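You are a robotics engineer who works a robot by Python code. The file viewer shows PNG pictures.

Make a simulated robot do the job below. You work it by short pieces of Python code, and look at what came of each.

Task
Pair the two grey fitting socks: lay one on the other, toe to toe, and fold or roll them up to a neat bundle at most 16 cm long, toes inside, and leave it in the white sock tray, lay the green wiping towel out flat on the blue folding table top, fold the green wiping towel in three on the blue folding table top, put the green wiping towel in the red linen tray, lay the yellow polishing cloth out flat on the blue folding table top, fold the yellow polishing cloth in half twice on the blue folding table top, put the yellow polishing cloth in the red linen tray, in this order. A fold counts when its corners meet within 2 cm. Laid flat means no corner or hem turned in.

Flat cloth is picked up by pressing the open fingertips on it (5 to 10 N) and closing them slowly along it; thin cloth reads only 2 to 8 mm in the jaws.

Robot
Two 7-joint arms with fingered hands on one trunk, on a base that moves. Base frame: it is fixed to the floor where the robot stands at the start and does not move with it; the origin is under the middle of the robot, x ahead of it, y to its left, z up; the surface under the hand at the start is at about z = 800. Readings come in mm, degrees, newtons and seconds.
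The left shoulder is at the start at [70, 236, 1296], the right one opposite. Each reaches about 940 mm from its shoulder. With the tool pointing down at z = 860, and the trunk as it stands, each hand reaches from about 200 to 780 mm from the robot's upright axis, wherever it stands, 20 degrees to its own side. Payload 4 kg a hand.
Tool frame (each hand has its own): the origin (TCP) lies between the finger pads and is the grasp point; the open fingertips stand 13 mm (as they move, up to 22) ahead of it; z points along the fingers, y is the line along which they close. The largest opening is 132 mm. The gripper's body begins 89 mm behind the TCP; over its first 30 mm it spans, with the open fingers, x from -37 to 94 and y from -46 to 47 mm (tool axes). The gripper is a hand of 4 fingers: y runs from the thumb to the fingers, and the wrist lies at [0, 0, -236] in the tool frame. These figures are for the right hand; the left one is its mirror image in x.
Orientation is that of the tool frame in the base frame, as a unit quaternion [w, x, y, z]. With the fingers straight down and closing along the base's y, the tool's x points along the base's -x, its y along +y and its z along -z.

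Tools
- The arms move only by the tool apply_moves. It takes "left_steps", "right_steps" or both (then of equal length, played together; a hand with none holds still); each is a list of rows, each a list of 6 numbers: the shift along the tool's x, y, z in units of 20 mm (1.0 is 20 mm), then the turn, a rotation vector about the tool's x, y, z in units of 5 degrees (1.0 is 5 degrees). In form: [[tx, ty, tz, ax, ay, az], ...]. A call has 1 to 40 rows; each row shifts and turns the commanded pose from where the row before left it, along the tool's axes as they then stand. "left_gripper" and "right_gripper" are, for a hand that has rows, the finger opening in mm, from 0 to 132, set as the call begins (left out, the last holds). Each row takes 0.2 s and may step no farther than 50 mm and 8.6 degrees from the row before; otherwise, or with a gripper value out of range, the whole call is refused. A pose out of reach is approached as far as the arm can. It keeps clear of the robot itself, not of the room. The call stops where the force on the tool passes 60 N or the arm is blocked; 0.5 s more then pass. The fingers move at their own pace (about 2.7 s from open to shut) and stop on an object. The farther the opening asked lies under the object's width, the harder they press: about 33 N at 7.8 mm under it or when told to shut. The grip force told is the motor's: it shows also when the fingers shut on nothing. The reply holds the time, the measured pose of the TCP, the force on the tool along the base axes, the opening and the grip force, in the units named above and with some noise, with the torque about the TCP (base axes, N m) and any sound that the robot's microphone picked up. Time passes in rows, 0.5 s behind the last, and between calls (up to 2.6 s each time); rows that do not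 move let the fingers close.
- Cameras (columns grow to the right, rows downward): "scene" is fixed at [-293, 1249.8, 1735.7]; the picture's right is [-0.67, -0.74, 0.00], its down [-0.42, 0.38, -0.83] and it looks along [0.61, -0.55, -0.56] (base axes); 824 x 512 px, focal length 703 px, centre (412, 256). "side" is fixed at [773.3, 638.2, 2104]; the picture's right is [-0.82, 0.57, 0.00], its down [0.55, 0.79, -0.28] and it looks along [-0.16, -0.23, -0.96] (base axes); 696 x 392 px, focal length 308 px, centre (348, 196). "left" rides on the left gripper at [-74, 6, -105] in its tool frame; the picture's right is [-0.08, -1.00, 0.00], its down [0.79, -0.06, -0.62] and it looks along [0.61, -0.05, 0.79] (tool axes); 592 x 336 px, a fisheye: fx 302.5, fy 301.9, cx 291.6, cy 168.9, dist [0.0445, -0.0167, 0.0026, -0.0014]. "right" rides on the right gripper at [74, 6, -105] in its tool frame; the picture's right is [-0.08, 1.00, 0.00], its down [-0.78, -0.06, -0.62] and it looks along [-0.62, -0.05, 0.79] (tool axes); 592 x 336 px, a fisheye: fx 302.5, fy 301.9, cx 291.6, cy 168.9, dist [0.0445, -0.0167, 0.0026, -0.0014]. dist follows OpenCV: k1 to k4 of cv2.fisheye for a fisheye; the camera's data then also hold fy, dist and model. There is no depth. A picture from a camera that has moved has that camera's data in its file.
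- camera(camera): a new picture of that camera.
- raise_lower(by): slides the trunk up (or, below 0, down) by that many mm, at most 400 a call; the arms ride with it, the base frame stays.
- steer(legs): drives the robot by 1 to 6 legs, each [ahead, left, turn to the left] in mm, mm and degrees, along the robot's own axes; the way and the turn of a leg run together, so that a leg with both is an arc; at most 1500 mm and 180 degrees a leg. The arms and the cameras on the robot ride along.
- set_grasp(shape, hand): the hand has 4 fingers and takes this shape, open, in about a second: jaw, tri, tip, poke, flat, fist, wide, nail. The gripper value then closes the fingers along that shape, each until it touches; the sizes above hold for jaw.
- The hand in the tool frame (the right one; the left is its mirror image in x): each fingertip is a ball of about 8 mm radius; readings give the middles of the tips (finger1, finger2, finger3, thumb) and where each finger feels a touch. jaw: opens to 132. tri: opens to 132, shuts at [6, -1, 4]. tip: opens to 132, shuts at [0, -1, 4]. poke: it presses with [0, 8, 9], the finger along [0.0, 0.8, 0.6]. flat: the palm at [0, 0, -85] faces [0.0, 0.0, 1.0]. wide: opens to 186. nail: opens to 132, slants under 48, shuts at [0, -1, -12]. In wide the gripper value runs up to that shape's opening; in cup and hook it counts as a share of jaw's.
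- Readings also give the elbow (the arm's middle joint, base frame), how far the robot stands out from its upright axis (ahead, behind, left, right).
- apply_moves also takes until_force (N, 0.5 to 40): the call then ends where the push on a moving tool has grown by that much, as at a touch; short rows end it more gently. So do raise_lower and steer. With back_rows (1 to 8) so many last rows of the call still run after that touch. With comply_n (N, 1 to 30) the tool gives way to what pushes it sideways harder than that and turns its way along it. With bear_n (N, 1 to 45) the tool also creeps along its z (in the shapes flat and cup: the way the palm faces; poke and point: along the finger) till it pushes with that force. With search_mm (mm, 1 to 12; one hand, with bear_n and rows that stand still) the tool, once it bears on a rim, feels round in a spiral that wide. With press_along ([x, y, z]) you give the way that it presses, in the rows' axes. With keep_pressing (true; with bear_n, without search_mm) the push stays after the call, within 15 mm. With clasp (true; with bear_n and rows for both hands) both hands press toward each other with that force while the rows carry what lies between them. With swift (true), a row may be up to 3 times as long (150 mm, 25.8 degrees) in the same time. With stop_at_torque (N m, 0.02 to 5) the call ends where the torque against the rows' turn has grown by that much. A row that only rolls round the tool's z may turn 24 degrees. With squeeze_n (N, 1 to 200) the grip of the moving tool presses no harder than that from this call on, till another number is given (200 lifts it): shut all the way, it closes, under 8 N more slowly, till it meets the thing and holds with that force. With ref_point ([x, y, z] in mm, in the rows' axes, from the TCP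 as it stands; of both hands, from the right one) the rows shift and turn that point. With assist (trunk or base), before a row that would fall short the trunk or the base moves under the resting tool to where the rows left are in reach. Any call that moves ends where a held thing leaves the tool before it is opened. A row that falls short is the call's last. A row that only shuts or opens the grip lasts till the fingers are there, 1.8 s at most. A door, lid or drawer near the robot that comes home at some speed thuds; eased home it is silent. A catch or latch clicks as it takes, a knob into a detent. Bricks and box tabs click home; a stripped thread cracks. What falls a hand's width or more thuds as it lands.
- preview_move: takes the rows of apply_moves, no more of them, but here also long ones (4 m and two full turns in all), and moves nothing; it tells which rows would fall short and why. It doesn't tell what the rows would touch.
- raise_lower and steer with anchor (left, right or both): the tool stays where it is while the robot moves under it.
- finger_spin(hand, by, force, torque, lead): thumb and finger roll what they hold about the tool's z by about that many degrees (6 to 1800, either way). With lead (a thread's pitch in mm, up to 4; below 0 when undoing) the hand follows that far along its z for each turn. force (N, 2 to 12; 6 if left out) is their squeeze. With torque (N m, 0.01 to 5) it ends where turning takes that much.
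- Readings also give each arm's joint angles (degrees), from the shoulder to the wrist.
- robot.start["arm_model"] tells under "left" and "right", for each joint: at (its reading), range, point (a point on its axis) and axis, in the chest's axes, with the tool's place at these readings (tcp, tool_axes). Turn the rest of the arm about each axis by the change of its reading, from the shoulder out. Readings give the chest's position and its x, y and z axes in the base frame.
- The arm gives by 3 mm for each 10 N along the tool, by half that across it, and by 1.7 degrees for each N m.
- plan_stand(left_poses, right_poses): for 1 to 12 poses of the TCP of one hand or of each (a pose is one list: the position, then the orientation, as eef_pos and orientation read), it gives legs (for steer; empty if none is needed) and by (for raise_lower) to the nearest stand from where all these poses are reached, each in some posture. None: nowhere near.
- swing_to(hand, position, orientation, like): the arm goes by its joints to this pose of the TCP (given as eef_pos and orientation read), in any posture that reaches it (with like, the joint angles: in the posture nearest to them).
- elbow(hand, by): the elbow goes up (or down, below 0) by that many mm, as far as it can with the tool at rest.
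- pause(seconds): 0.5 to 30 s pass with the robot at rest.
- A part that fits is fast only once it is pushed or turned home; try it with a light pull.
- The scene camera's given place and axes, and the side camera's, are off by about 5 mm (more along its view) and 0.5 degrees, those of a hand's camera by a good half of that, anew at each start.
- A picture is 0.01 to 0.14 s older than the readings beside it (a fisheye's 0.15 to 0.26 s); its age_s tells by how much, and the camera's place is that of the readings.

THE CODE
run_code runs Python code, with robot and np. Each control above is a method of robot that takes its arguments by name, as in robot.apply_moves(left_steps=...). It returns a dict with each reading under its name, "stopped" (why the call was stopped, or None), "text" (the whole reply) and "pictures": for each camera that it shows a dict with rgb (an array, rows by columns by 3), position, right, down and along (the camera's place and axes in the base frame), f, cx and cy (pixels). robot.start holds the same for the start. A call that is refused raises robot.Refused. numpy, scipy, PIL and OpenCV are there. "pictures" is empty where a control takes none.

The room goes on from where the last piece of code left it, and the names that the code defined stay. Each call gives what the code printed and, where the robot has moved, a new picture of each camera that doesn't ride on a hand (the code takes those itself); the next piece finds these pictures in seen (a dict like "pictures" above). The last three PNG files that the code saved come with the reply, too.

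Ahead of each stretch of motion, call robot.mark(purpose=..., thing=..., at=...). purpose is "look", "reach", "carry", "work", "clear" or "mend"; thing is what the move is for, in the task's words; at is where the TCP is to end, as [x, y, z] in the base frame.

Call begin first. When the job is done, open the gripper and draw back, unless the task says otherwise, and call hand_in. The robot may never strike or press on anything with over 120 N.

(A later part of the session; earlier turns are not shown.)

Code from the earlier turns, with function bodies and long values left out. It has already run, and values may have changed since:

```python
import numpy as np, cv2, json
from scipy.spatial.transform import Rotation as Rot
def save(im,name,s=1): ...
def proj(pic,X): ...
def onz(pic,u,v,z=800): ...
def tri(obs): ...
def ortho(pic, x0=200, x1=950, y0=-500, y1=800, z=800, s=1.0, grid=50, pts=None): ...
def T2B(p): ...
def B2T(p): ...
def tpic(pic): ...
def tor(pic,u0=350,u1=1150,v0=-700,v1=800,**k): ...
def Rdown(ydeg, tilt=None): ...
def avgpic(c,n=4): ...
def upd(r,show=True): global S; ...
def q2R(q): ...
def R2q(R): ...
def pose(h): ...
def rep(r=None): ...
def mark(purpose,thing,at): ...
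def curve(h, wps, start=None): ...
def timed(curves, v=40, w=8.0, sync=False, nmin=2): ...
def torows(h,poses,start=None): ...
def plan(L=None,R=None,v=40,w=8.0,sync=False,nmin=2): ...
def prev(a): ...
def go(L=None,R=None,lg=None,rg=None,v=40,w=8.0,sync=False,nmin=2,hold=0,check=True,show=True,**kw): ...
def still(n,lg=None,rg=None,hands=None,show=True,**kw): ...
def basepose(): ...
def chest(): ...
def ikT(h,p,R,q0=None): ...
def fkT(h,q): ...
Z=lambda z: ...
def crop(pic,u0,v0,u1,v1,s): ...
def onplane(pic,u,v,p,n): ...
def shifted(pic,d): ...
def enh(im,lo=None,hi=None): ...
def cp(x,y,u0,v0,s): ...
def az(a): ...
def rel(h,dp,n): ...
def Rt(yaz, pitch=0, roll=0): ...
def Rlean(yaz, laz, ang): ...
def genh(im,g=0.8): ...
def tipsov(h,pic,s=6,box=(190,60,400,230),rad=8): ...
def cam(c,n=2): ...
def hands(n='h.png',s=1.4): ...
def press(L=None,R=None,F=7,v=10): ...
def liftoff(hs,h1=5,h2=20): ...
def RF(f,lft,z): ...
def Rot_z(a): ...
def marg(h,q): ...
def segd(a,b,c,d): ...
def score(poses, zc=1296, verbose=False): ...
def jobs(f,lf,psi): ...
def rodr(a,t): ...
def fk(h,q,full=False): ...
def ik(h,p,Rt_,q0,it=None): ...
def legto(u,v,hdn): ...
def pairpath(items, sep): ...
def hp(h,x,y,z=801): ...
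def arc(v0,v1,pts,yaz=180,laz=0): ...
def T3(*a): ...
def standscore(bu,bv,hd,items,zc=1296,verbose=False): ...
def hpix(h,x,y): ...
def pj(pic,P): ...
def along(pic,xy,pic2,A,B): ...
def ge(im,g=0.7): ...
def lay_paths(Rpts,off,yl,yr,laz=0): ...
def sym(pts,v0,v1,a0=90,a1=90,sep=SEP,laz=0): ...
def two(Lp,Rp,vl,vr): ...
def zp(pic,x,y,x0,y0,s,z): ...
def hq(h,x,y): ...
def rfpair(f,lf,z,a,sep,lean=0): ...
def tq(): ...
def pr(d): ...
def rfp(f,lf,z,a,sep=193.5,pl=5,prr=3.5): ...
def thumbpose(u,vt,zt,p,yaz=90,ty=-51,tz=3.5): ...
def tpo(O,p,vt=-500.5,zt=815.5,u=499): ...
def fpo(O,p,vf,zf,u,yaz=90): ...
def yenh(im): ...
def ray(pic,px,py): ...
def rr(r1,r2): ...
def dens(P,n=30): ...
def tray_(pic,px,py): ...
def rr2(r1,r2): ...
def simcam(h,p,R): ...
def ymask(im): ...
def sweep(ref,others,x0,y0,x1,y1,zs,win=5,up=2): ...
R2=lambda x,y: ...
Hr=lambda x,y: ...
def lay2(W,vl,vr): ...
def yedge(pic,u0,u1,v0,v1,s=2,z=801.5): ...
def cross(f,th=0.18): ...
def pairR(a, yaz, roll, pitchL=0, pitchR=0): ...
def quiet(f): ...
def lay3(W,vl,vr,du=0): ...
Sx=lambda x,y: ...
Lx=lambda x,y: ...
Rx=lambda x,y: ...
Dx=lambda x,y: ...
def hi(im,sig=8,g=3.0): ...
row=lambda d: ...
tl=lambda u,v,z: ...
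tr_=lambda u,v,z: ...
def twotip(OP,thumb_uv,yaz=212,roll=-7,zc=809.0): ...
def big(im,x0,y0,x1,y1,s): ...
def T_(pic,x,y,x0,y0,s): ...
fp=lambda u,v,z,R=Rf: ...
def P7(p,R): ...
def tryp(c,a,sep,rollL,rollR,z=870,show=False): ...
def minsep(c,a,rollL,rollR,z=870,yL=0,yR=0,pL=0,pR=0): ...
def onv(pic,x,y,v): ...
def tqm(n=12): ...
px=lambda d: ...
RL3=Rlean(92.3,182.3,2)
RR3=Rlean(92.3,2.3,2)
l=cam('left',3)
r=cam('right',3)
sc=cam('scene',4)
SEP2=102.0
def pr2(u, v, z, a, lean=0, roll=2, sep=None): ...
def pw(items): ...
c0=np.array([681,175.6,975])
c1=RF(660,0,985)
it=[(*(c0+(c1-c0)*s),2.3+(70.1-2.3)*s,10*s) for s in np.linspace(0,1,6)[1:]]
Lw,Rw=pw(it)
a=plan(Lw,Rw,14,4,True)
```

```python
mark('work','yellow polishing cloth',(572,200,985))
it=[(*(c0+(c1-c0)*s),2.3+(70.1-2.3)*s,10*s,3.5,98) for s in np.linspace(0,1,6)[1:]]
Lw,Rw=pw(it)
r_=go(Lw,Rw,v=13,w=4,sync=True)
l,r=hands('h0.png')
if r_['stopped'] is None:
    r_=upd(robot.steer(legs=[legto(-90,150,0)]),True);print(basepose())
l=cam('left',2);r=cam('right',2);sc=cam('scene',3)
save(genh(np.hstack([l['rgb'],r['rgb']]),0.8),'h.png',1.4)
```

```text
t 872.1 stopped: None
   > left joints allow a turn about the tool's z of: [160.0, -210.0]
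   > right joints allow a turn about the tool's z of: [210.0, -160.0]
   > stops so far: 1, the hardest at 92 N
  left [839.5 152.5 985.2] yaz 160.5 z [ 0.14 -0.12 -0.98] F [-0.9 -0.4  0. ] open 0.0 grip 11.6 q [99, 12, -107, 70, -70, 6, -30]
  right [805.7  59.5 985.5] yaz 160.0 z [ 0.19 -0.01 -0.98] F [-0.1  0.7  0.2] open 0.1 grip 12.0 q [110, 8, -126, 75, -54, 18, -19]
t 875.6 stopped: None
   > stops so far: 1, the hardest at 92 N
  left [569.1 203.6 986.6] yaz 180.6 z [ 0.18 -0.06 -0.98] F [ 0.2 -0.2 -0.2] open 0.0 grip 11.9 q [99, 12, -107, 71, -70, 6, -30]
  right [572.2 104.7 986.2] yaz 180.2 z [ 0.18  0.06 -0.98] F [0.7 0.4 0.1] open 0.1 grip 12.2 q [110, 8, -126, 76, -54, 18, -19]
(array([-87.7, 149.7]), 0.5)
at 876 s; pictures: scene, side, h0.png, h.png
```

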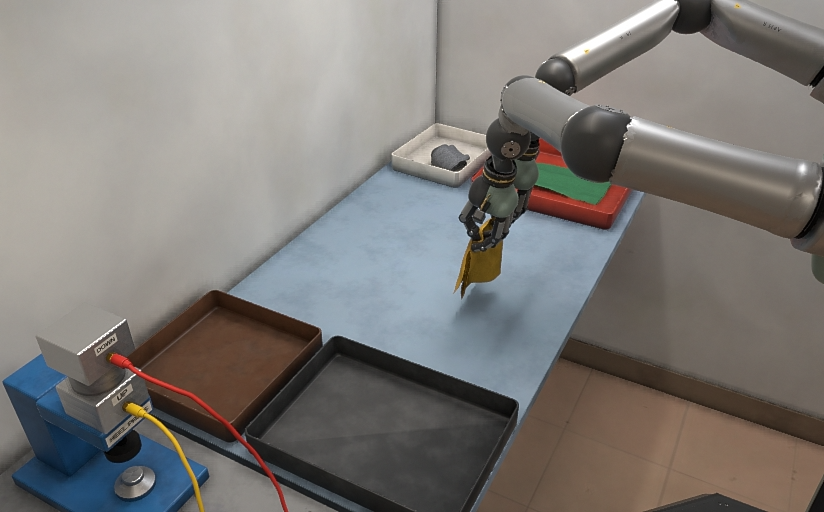

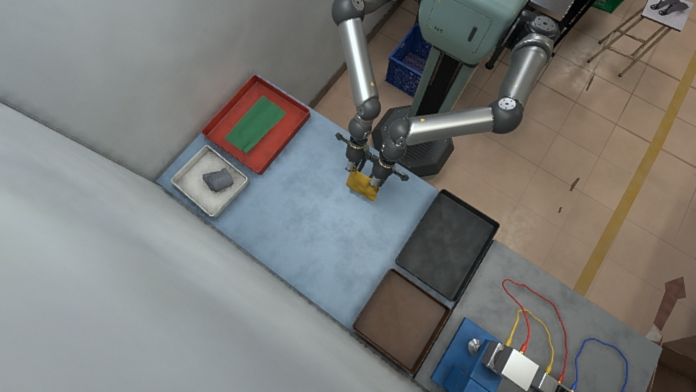

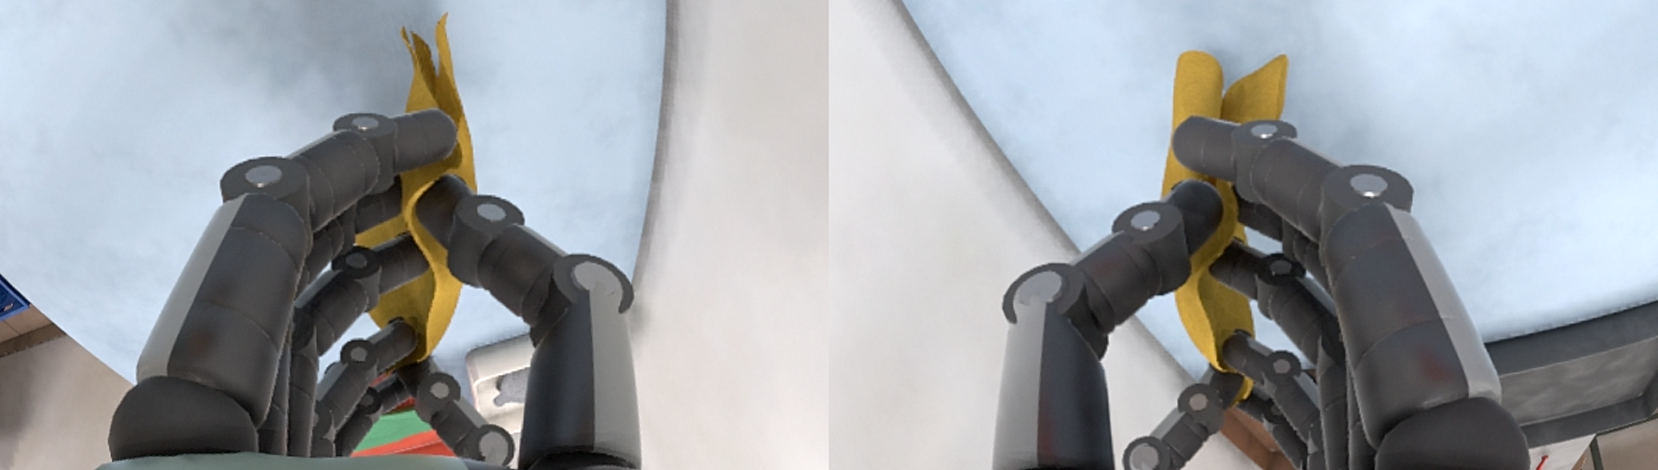

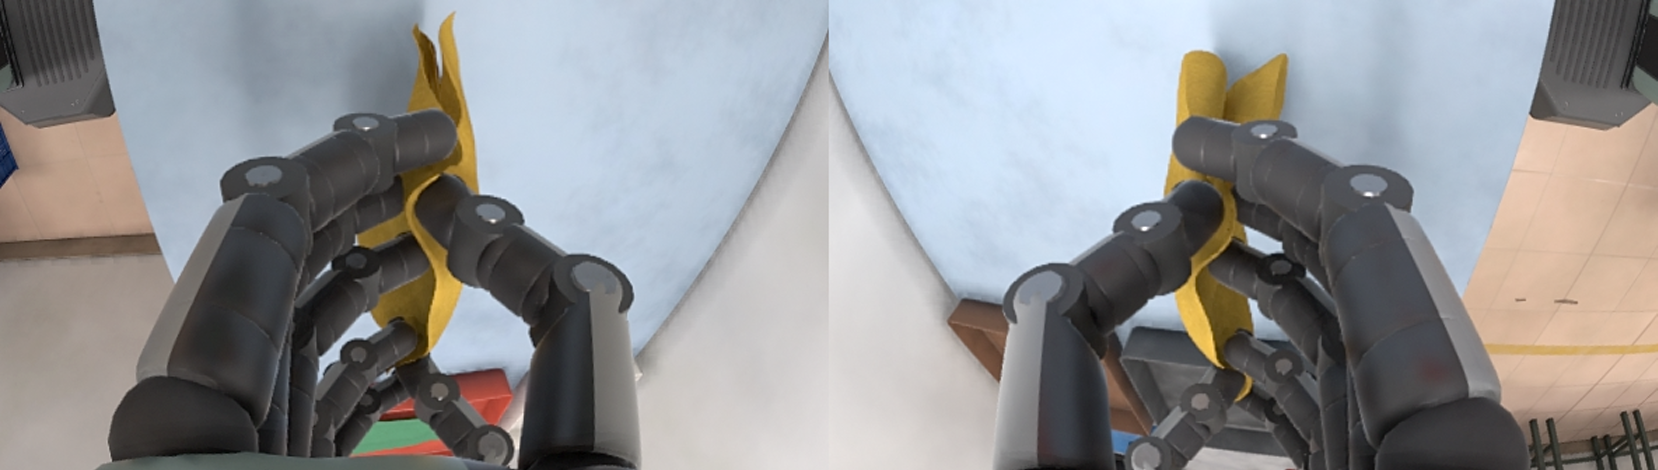

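```python
l=cam('left',5);r=cam('right',5);sc=cam('scene',8);sd=cam('side',6)
save(genh(big(sc['rgb'],435,205,525,305,10),0.7),'a.png',1)
save(np.hstack([hi(big(l['rgb'],260,0,360,130,7),14,2),hi(big(r['rgb'],230,0,350,130,7),14,2)]),'b.png',1)
save(genh(big(sd['rgb'],330,155,400,215,12),0.7),'c.png',1)
```

```text
at 876 s; pictures: a.png, b.png, c.png
```

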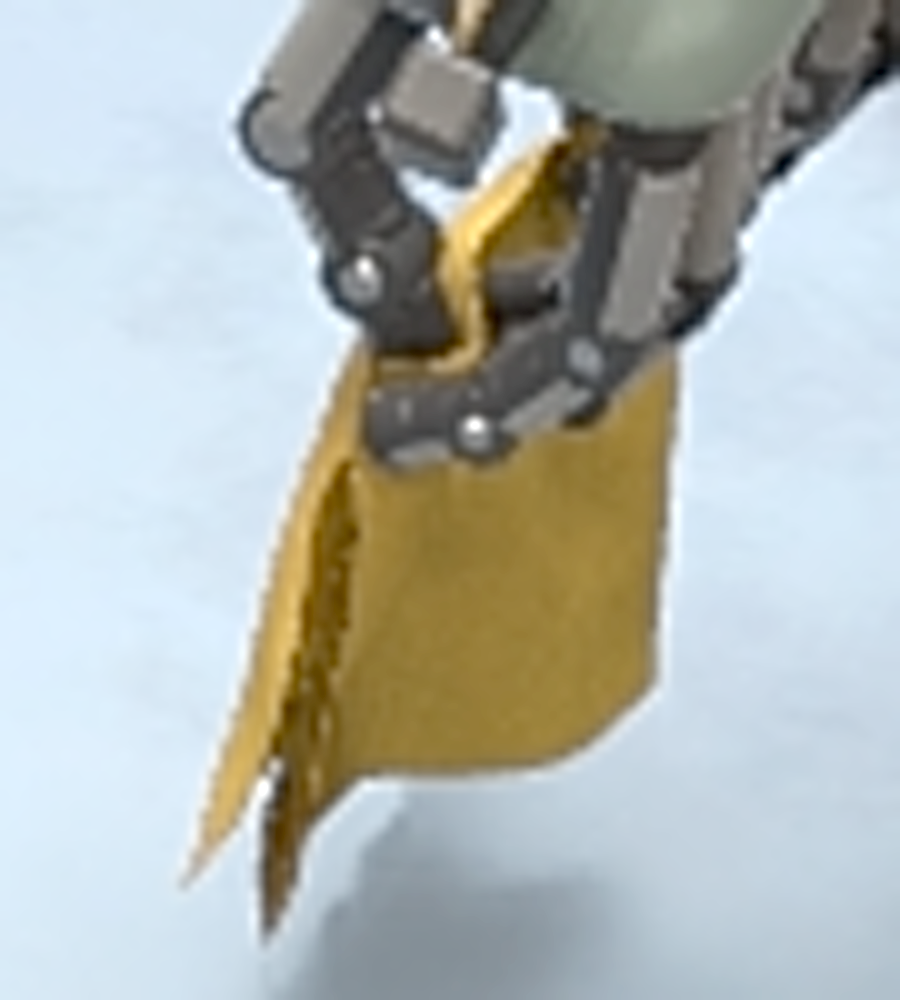

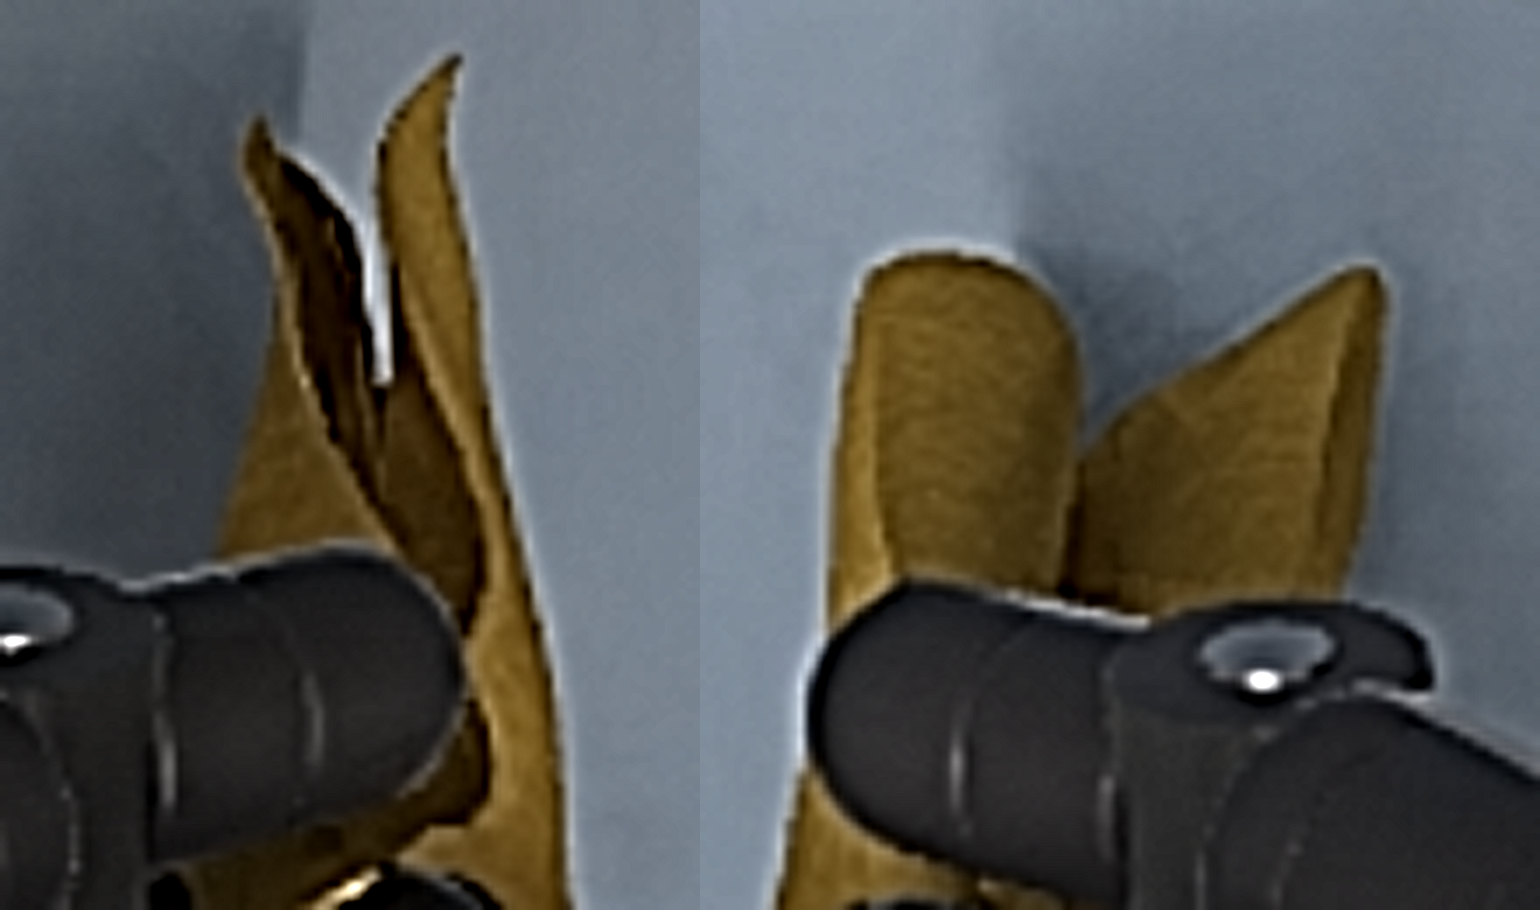

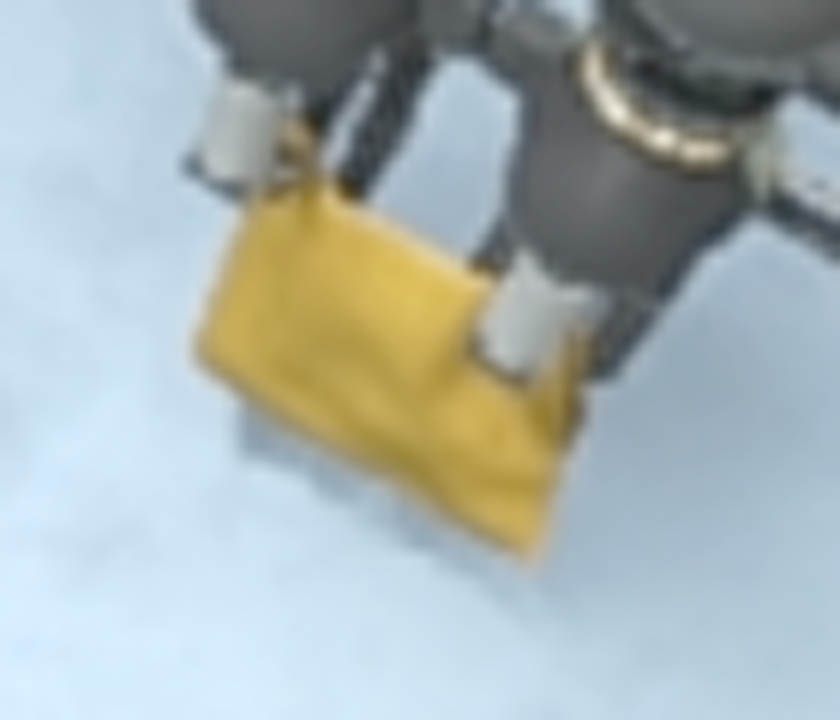

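```python
print('B top',rr2(T_(sc,183,888,435,205,10),T_(l,460,55,260,0,7)),rr2(T_(sd,537,567,330,155,12),T_(l,460,55,260,0,7)))
print('A top',rr2(T_(sc,266,942,435,205,10),T_(l,258,117,260,0,7)))
print('A crease',rr2(T_(sc,655,685,435,205,10),T_(r,1372-700,266,230,0,7)))
print('B crease',rr2(T_(sd,200,350,330,155,12),T_(r,875-700,268,230,0,7)))
```

```text
B top (array([612.3, 241.6, 868.2]), 5.0) (array([616.4, 240.4, 862.8]), 1.1)
A top (array([597.1, 229.6, 850.9]), 2.1)
A crease (array([566.3,  98.9, 843.9]), 6.4)
B crease (array([620.9,  95.6, 861.1]), 5.5)
at 876 s; pictures: none, as the robot has not moved
```

```python
mark('work','yellow polishing cloth',(418,205,826))
W=[(586,962,12),(582,946,13),(525,921,19),(478,873,27),(442,836,32),(432,827.5,32),(418,826.5,32)]
Lw,Rw=pw([(u,154,z,90,a,2,102) for u,z,a in W])
r_=go(Lw,Rw,v=9,w=4,sync=True,hold=1)
l=cam('left',3);r=cam('right',3);sc=cam('scene',4);sd=cam('side',4)
save(genh(np.hstack([l['rgb'],r['rgb']]),0.8),'h.png',1.4)
save(hi(tor(l,400,640,40,280,s=4.5,z=804,grid=20),14,1.5),'a.png',1)
save(np.hstack([tor(sc,380,640,20,290,s=3,z=804,grid=20),tor(sd,380,640,20,290,s=3,z=804,grid=20)]),'b.png',1)
```

```text
t 882.2 stopped: None
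   > left joints allow a turn about the tool's z of: [190.0, -360.0]
   > right joints allow a turn about the tool's z of: [360.0, -190.0]
   > stops so far: 1, the hardest at 92 N
  left [418.8 204.1 826.5] yaz 180.0 z [ 0.53 -0.03 -0.85] F [ 0.1 -1.2  0. ] open 0.0 grip 12.1 q [83, 17, -119, 108, -58, -48, -4]
  right [416.7 103.  825.7] yaz 180.1 z [ 0.53  0.04 -0.85] F [-0.1  0.4  0.5] open 0.1 grip 11.7 q [88, 13, -126, 109, -55, -46, 2]
at 882 s; pictures: scene, side, h.png, a.png, b.png
```

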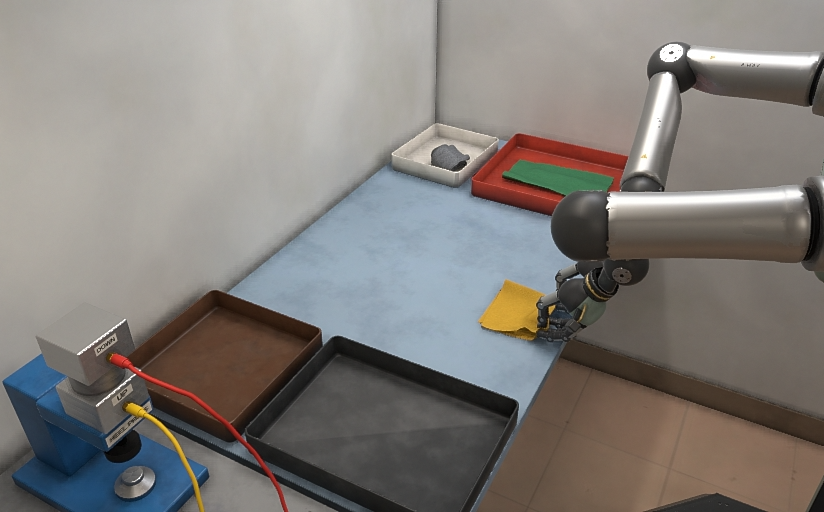

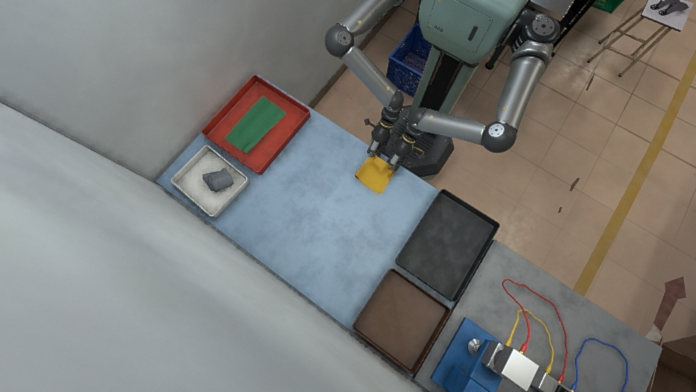

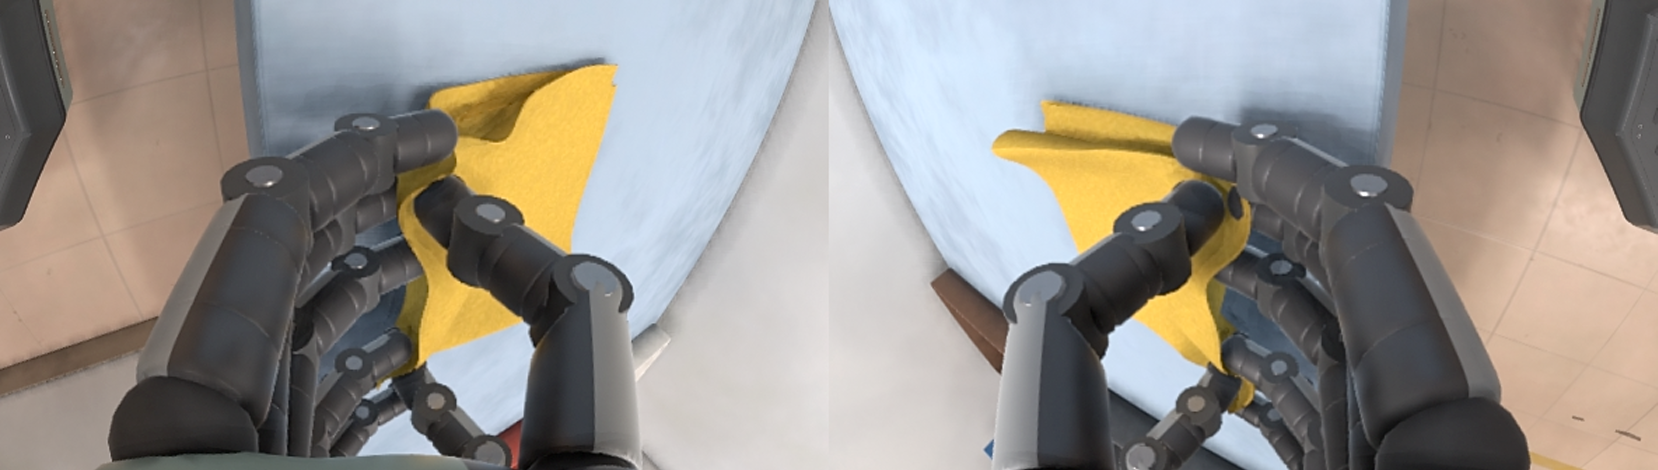

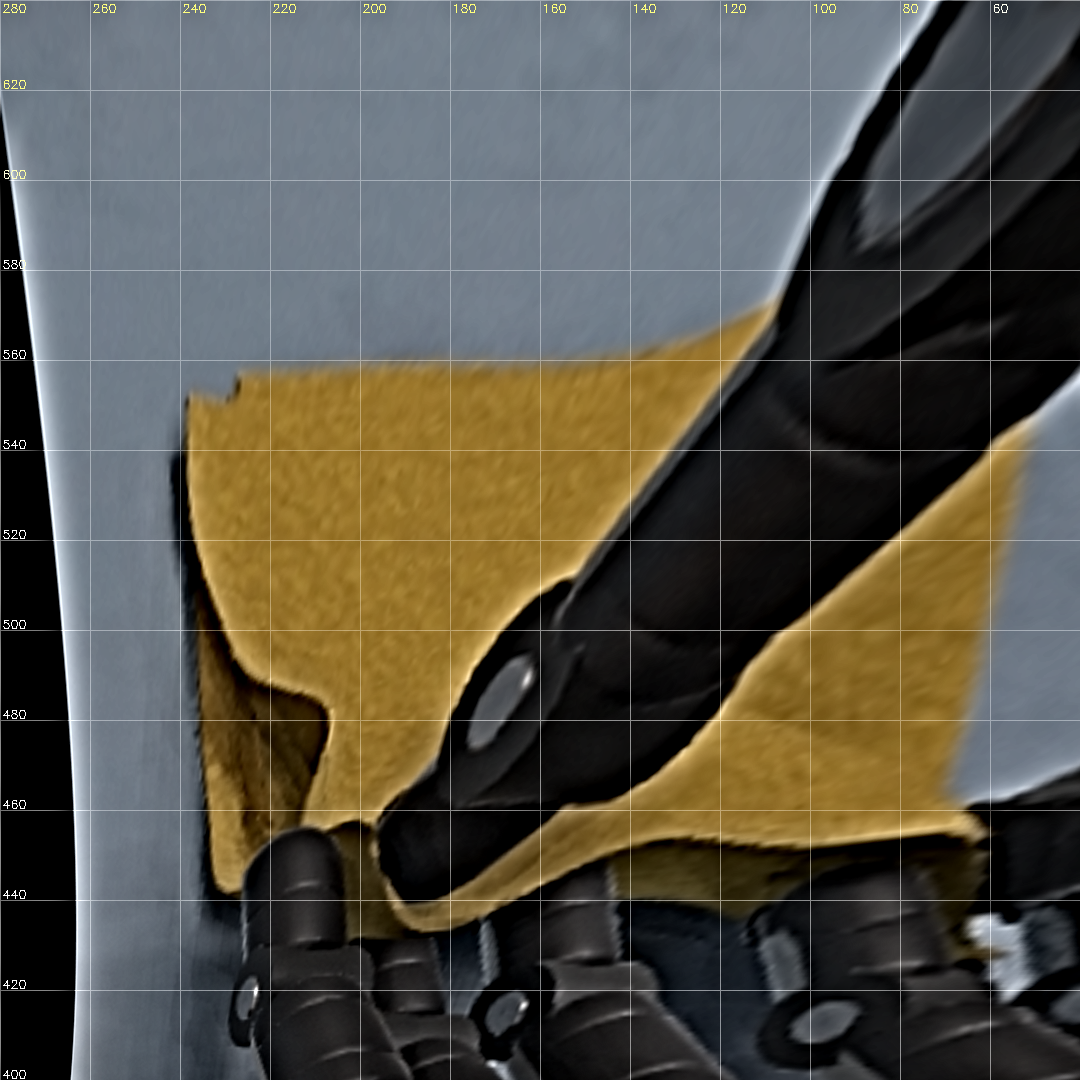

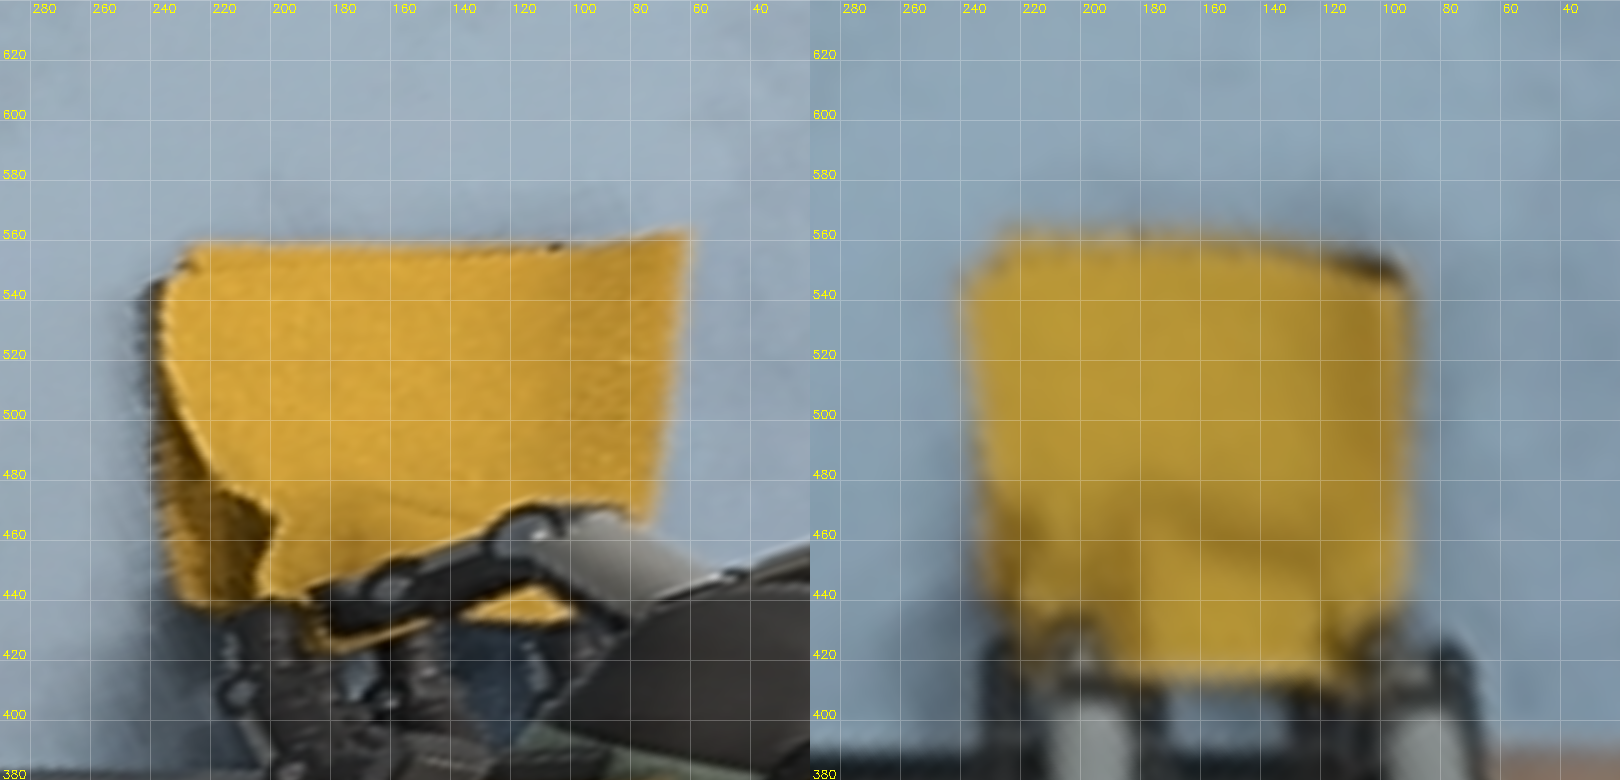

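```python
l=cam('left',8);r=cam('right',6);sc=cam('scene',8)
save(hi(big(l['rgb'],290,20,470,130,8),20,3),'a.png',1)
save(hi(big(r['rgb'],100,50,300,200,7),20,2),'b.png',1)
save(hi(big(sc['rgb'],470,270,560,350,12),24,2),'c.png',1)
```

```text
at 882 s; pictures: a.png, b.png, c.png
```

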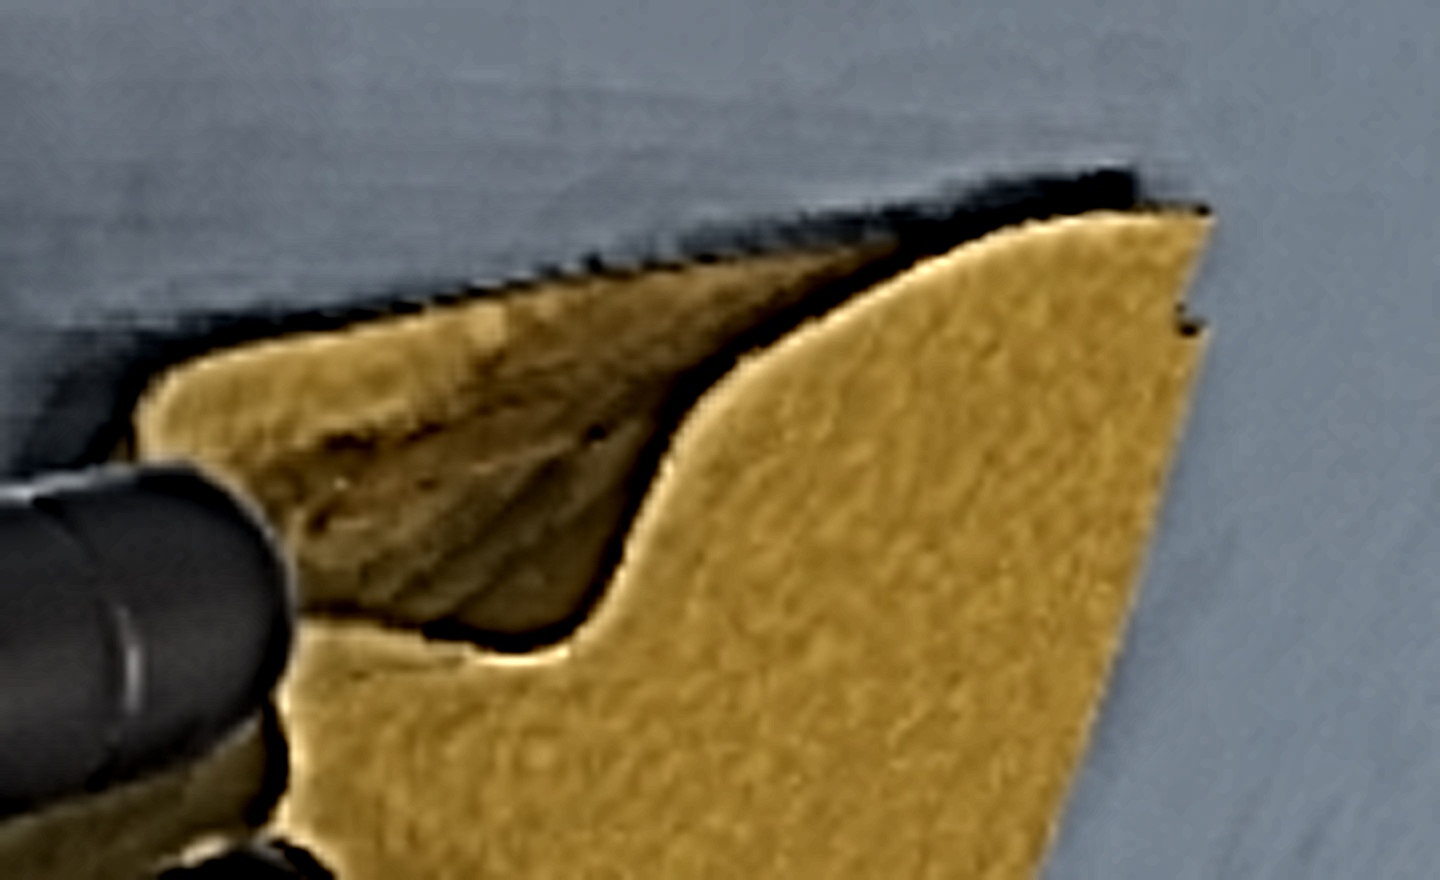

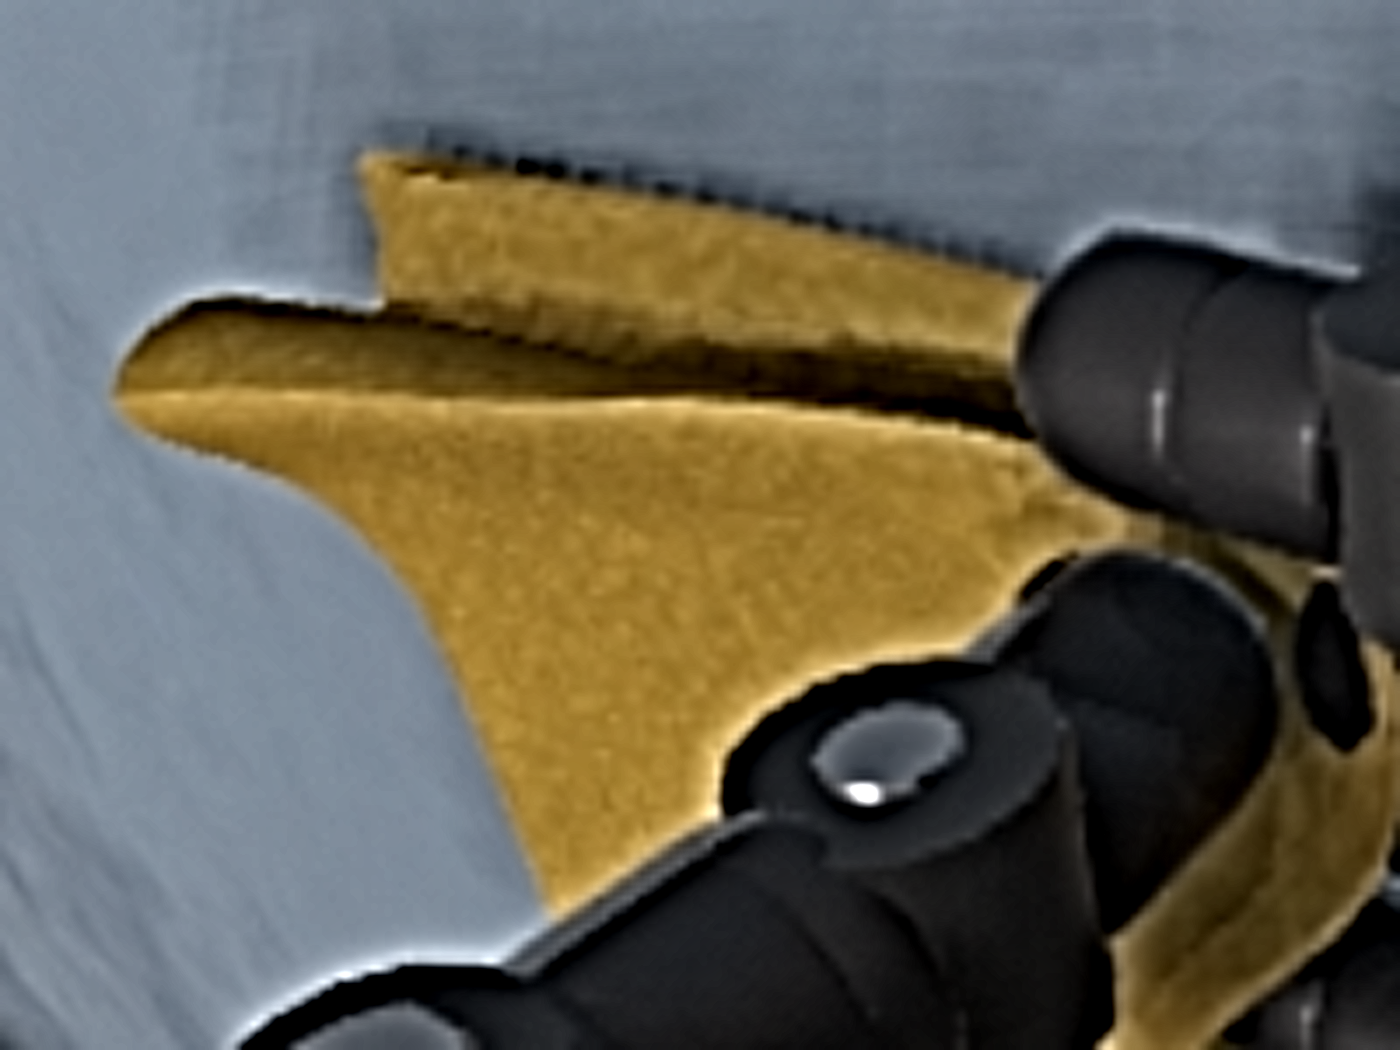

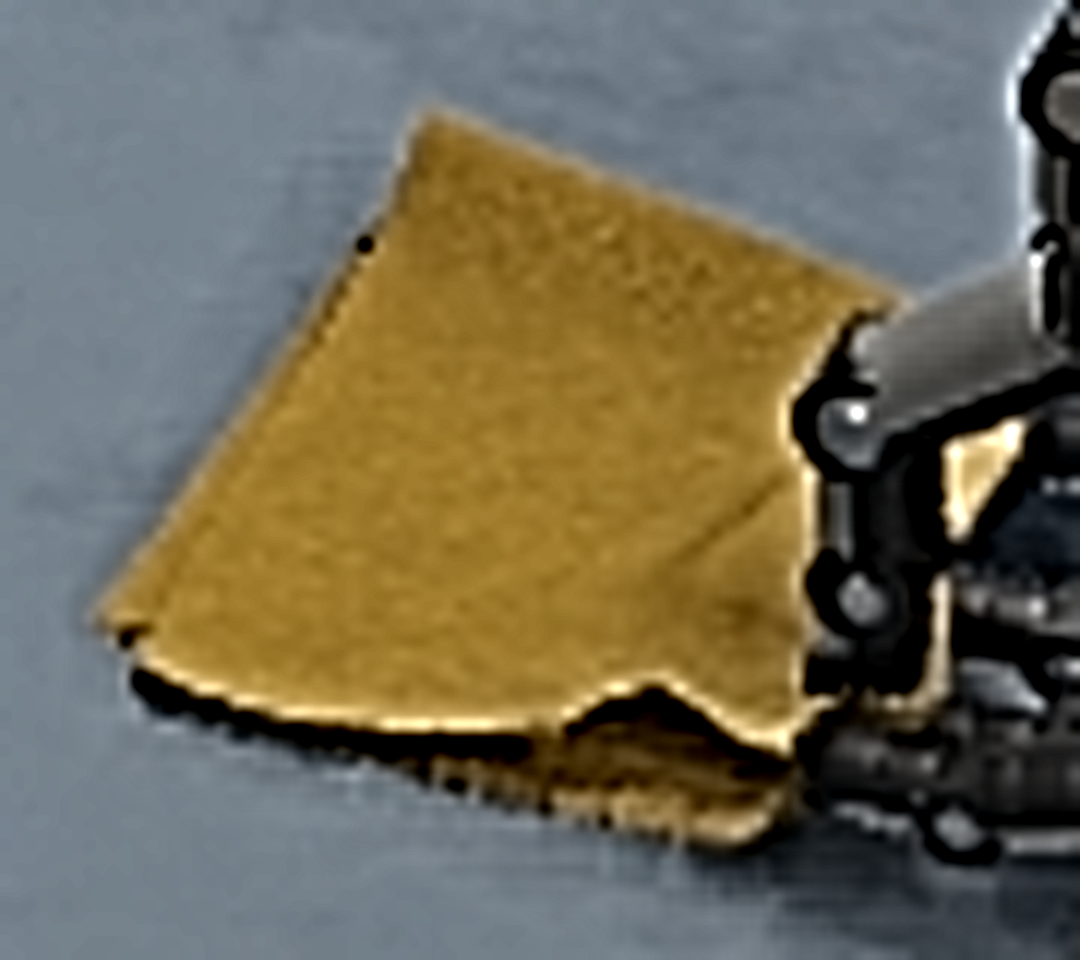

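```python
mark('clear','yellow polishing cloth',(372,205,835))
r_=still(4,lg=22,rg=22,squeeze_n=12,show=False)
l0=cam('left',1);r0=cam('right',1)
Lw,Rw=pw([(u,153.5,z,90,a,2,102) for u,z,a in [(402,827,32),(385,828,32),(372,835,32)]])
r_=go(Lw,Rw,v=7,sync=True,hold=3)
l=cam('left',5);r=cam('right',5);sc=cam('scene',6);sd=cam('side',6)
save(genh(np.vstack([np.hstack([l0['rgb'],r0['rgb']]),np.hstack([l['rgb'],r['rgb']])]),0.8),'h.png',1.4)
save(hi(big(sc['rgb'],470,270,560,350,12),24,2),'c.png',1)
save(np.hstack([tor(sc,370,630,20,290,s=3,z=804,grid=20),tor(sd,370,630,20,290,s=3,z=804,grid=20)]),'b.png',1)
```

```text
t 886.4 stopped: None
   > left_mean force: [-0.23, 0.15, 0.24]
   > right_mean force: [0.03, -0.27, 0.1]
   > left joints allow a turn about the tool's z of: [50.0, -180.0]
   > right joints allow a turn about the tool's z of: [170.0, -80.0]
   > stops so far: 1, the hardest at 92 N
  left [371.5 206.1 834.6] yaz 180.3 z [ 0.53 -0.04 -0.85] F [-0.3 -0.1  0. ] open 23.1 grip 0.1 q [81, 16, -118, 116, -68, -53, 8]
  right [372.7 102.9 834.9] yaz 180.1 z [ 0.53  0.04 -0.85] F [-0.   0.2  1.1] open 22.6 grip 0.0 q [87, 11, -125, 116, -65, -49, 14]
at 886 s; pictures: scene, side, h.png, c.png, b.png
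```

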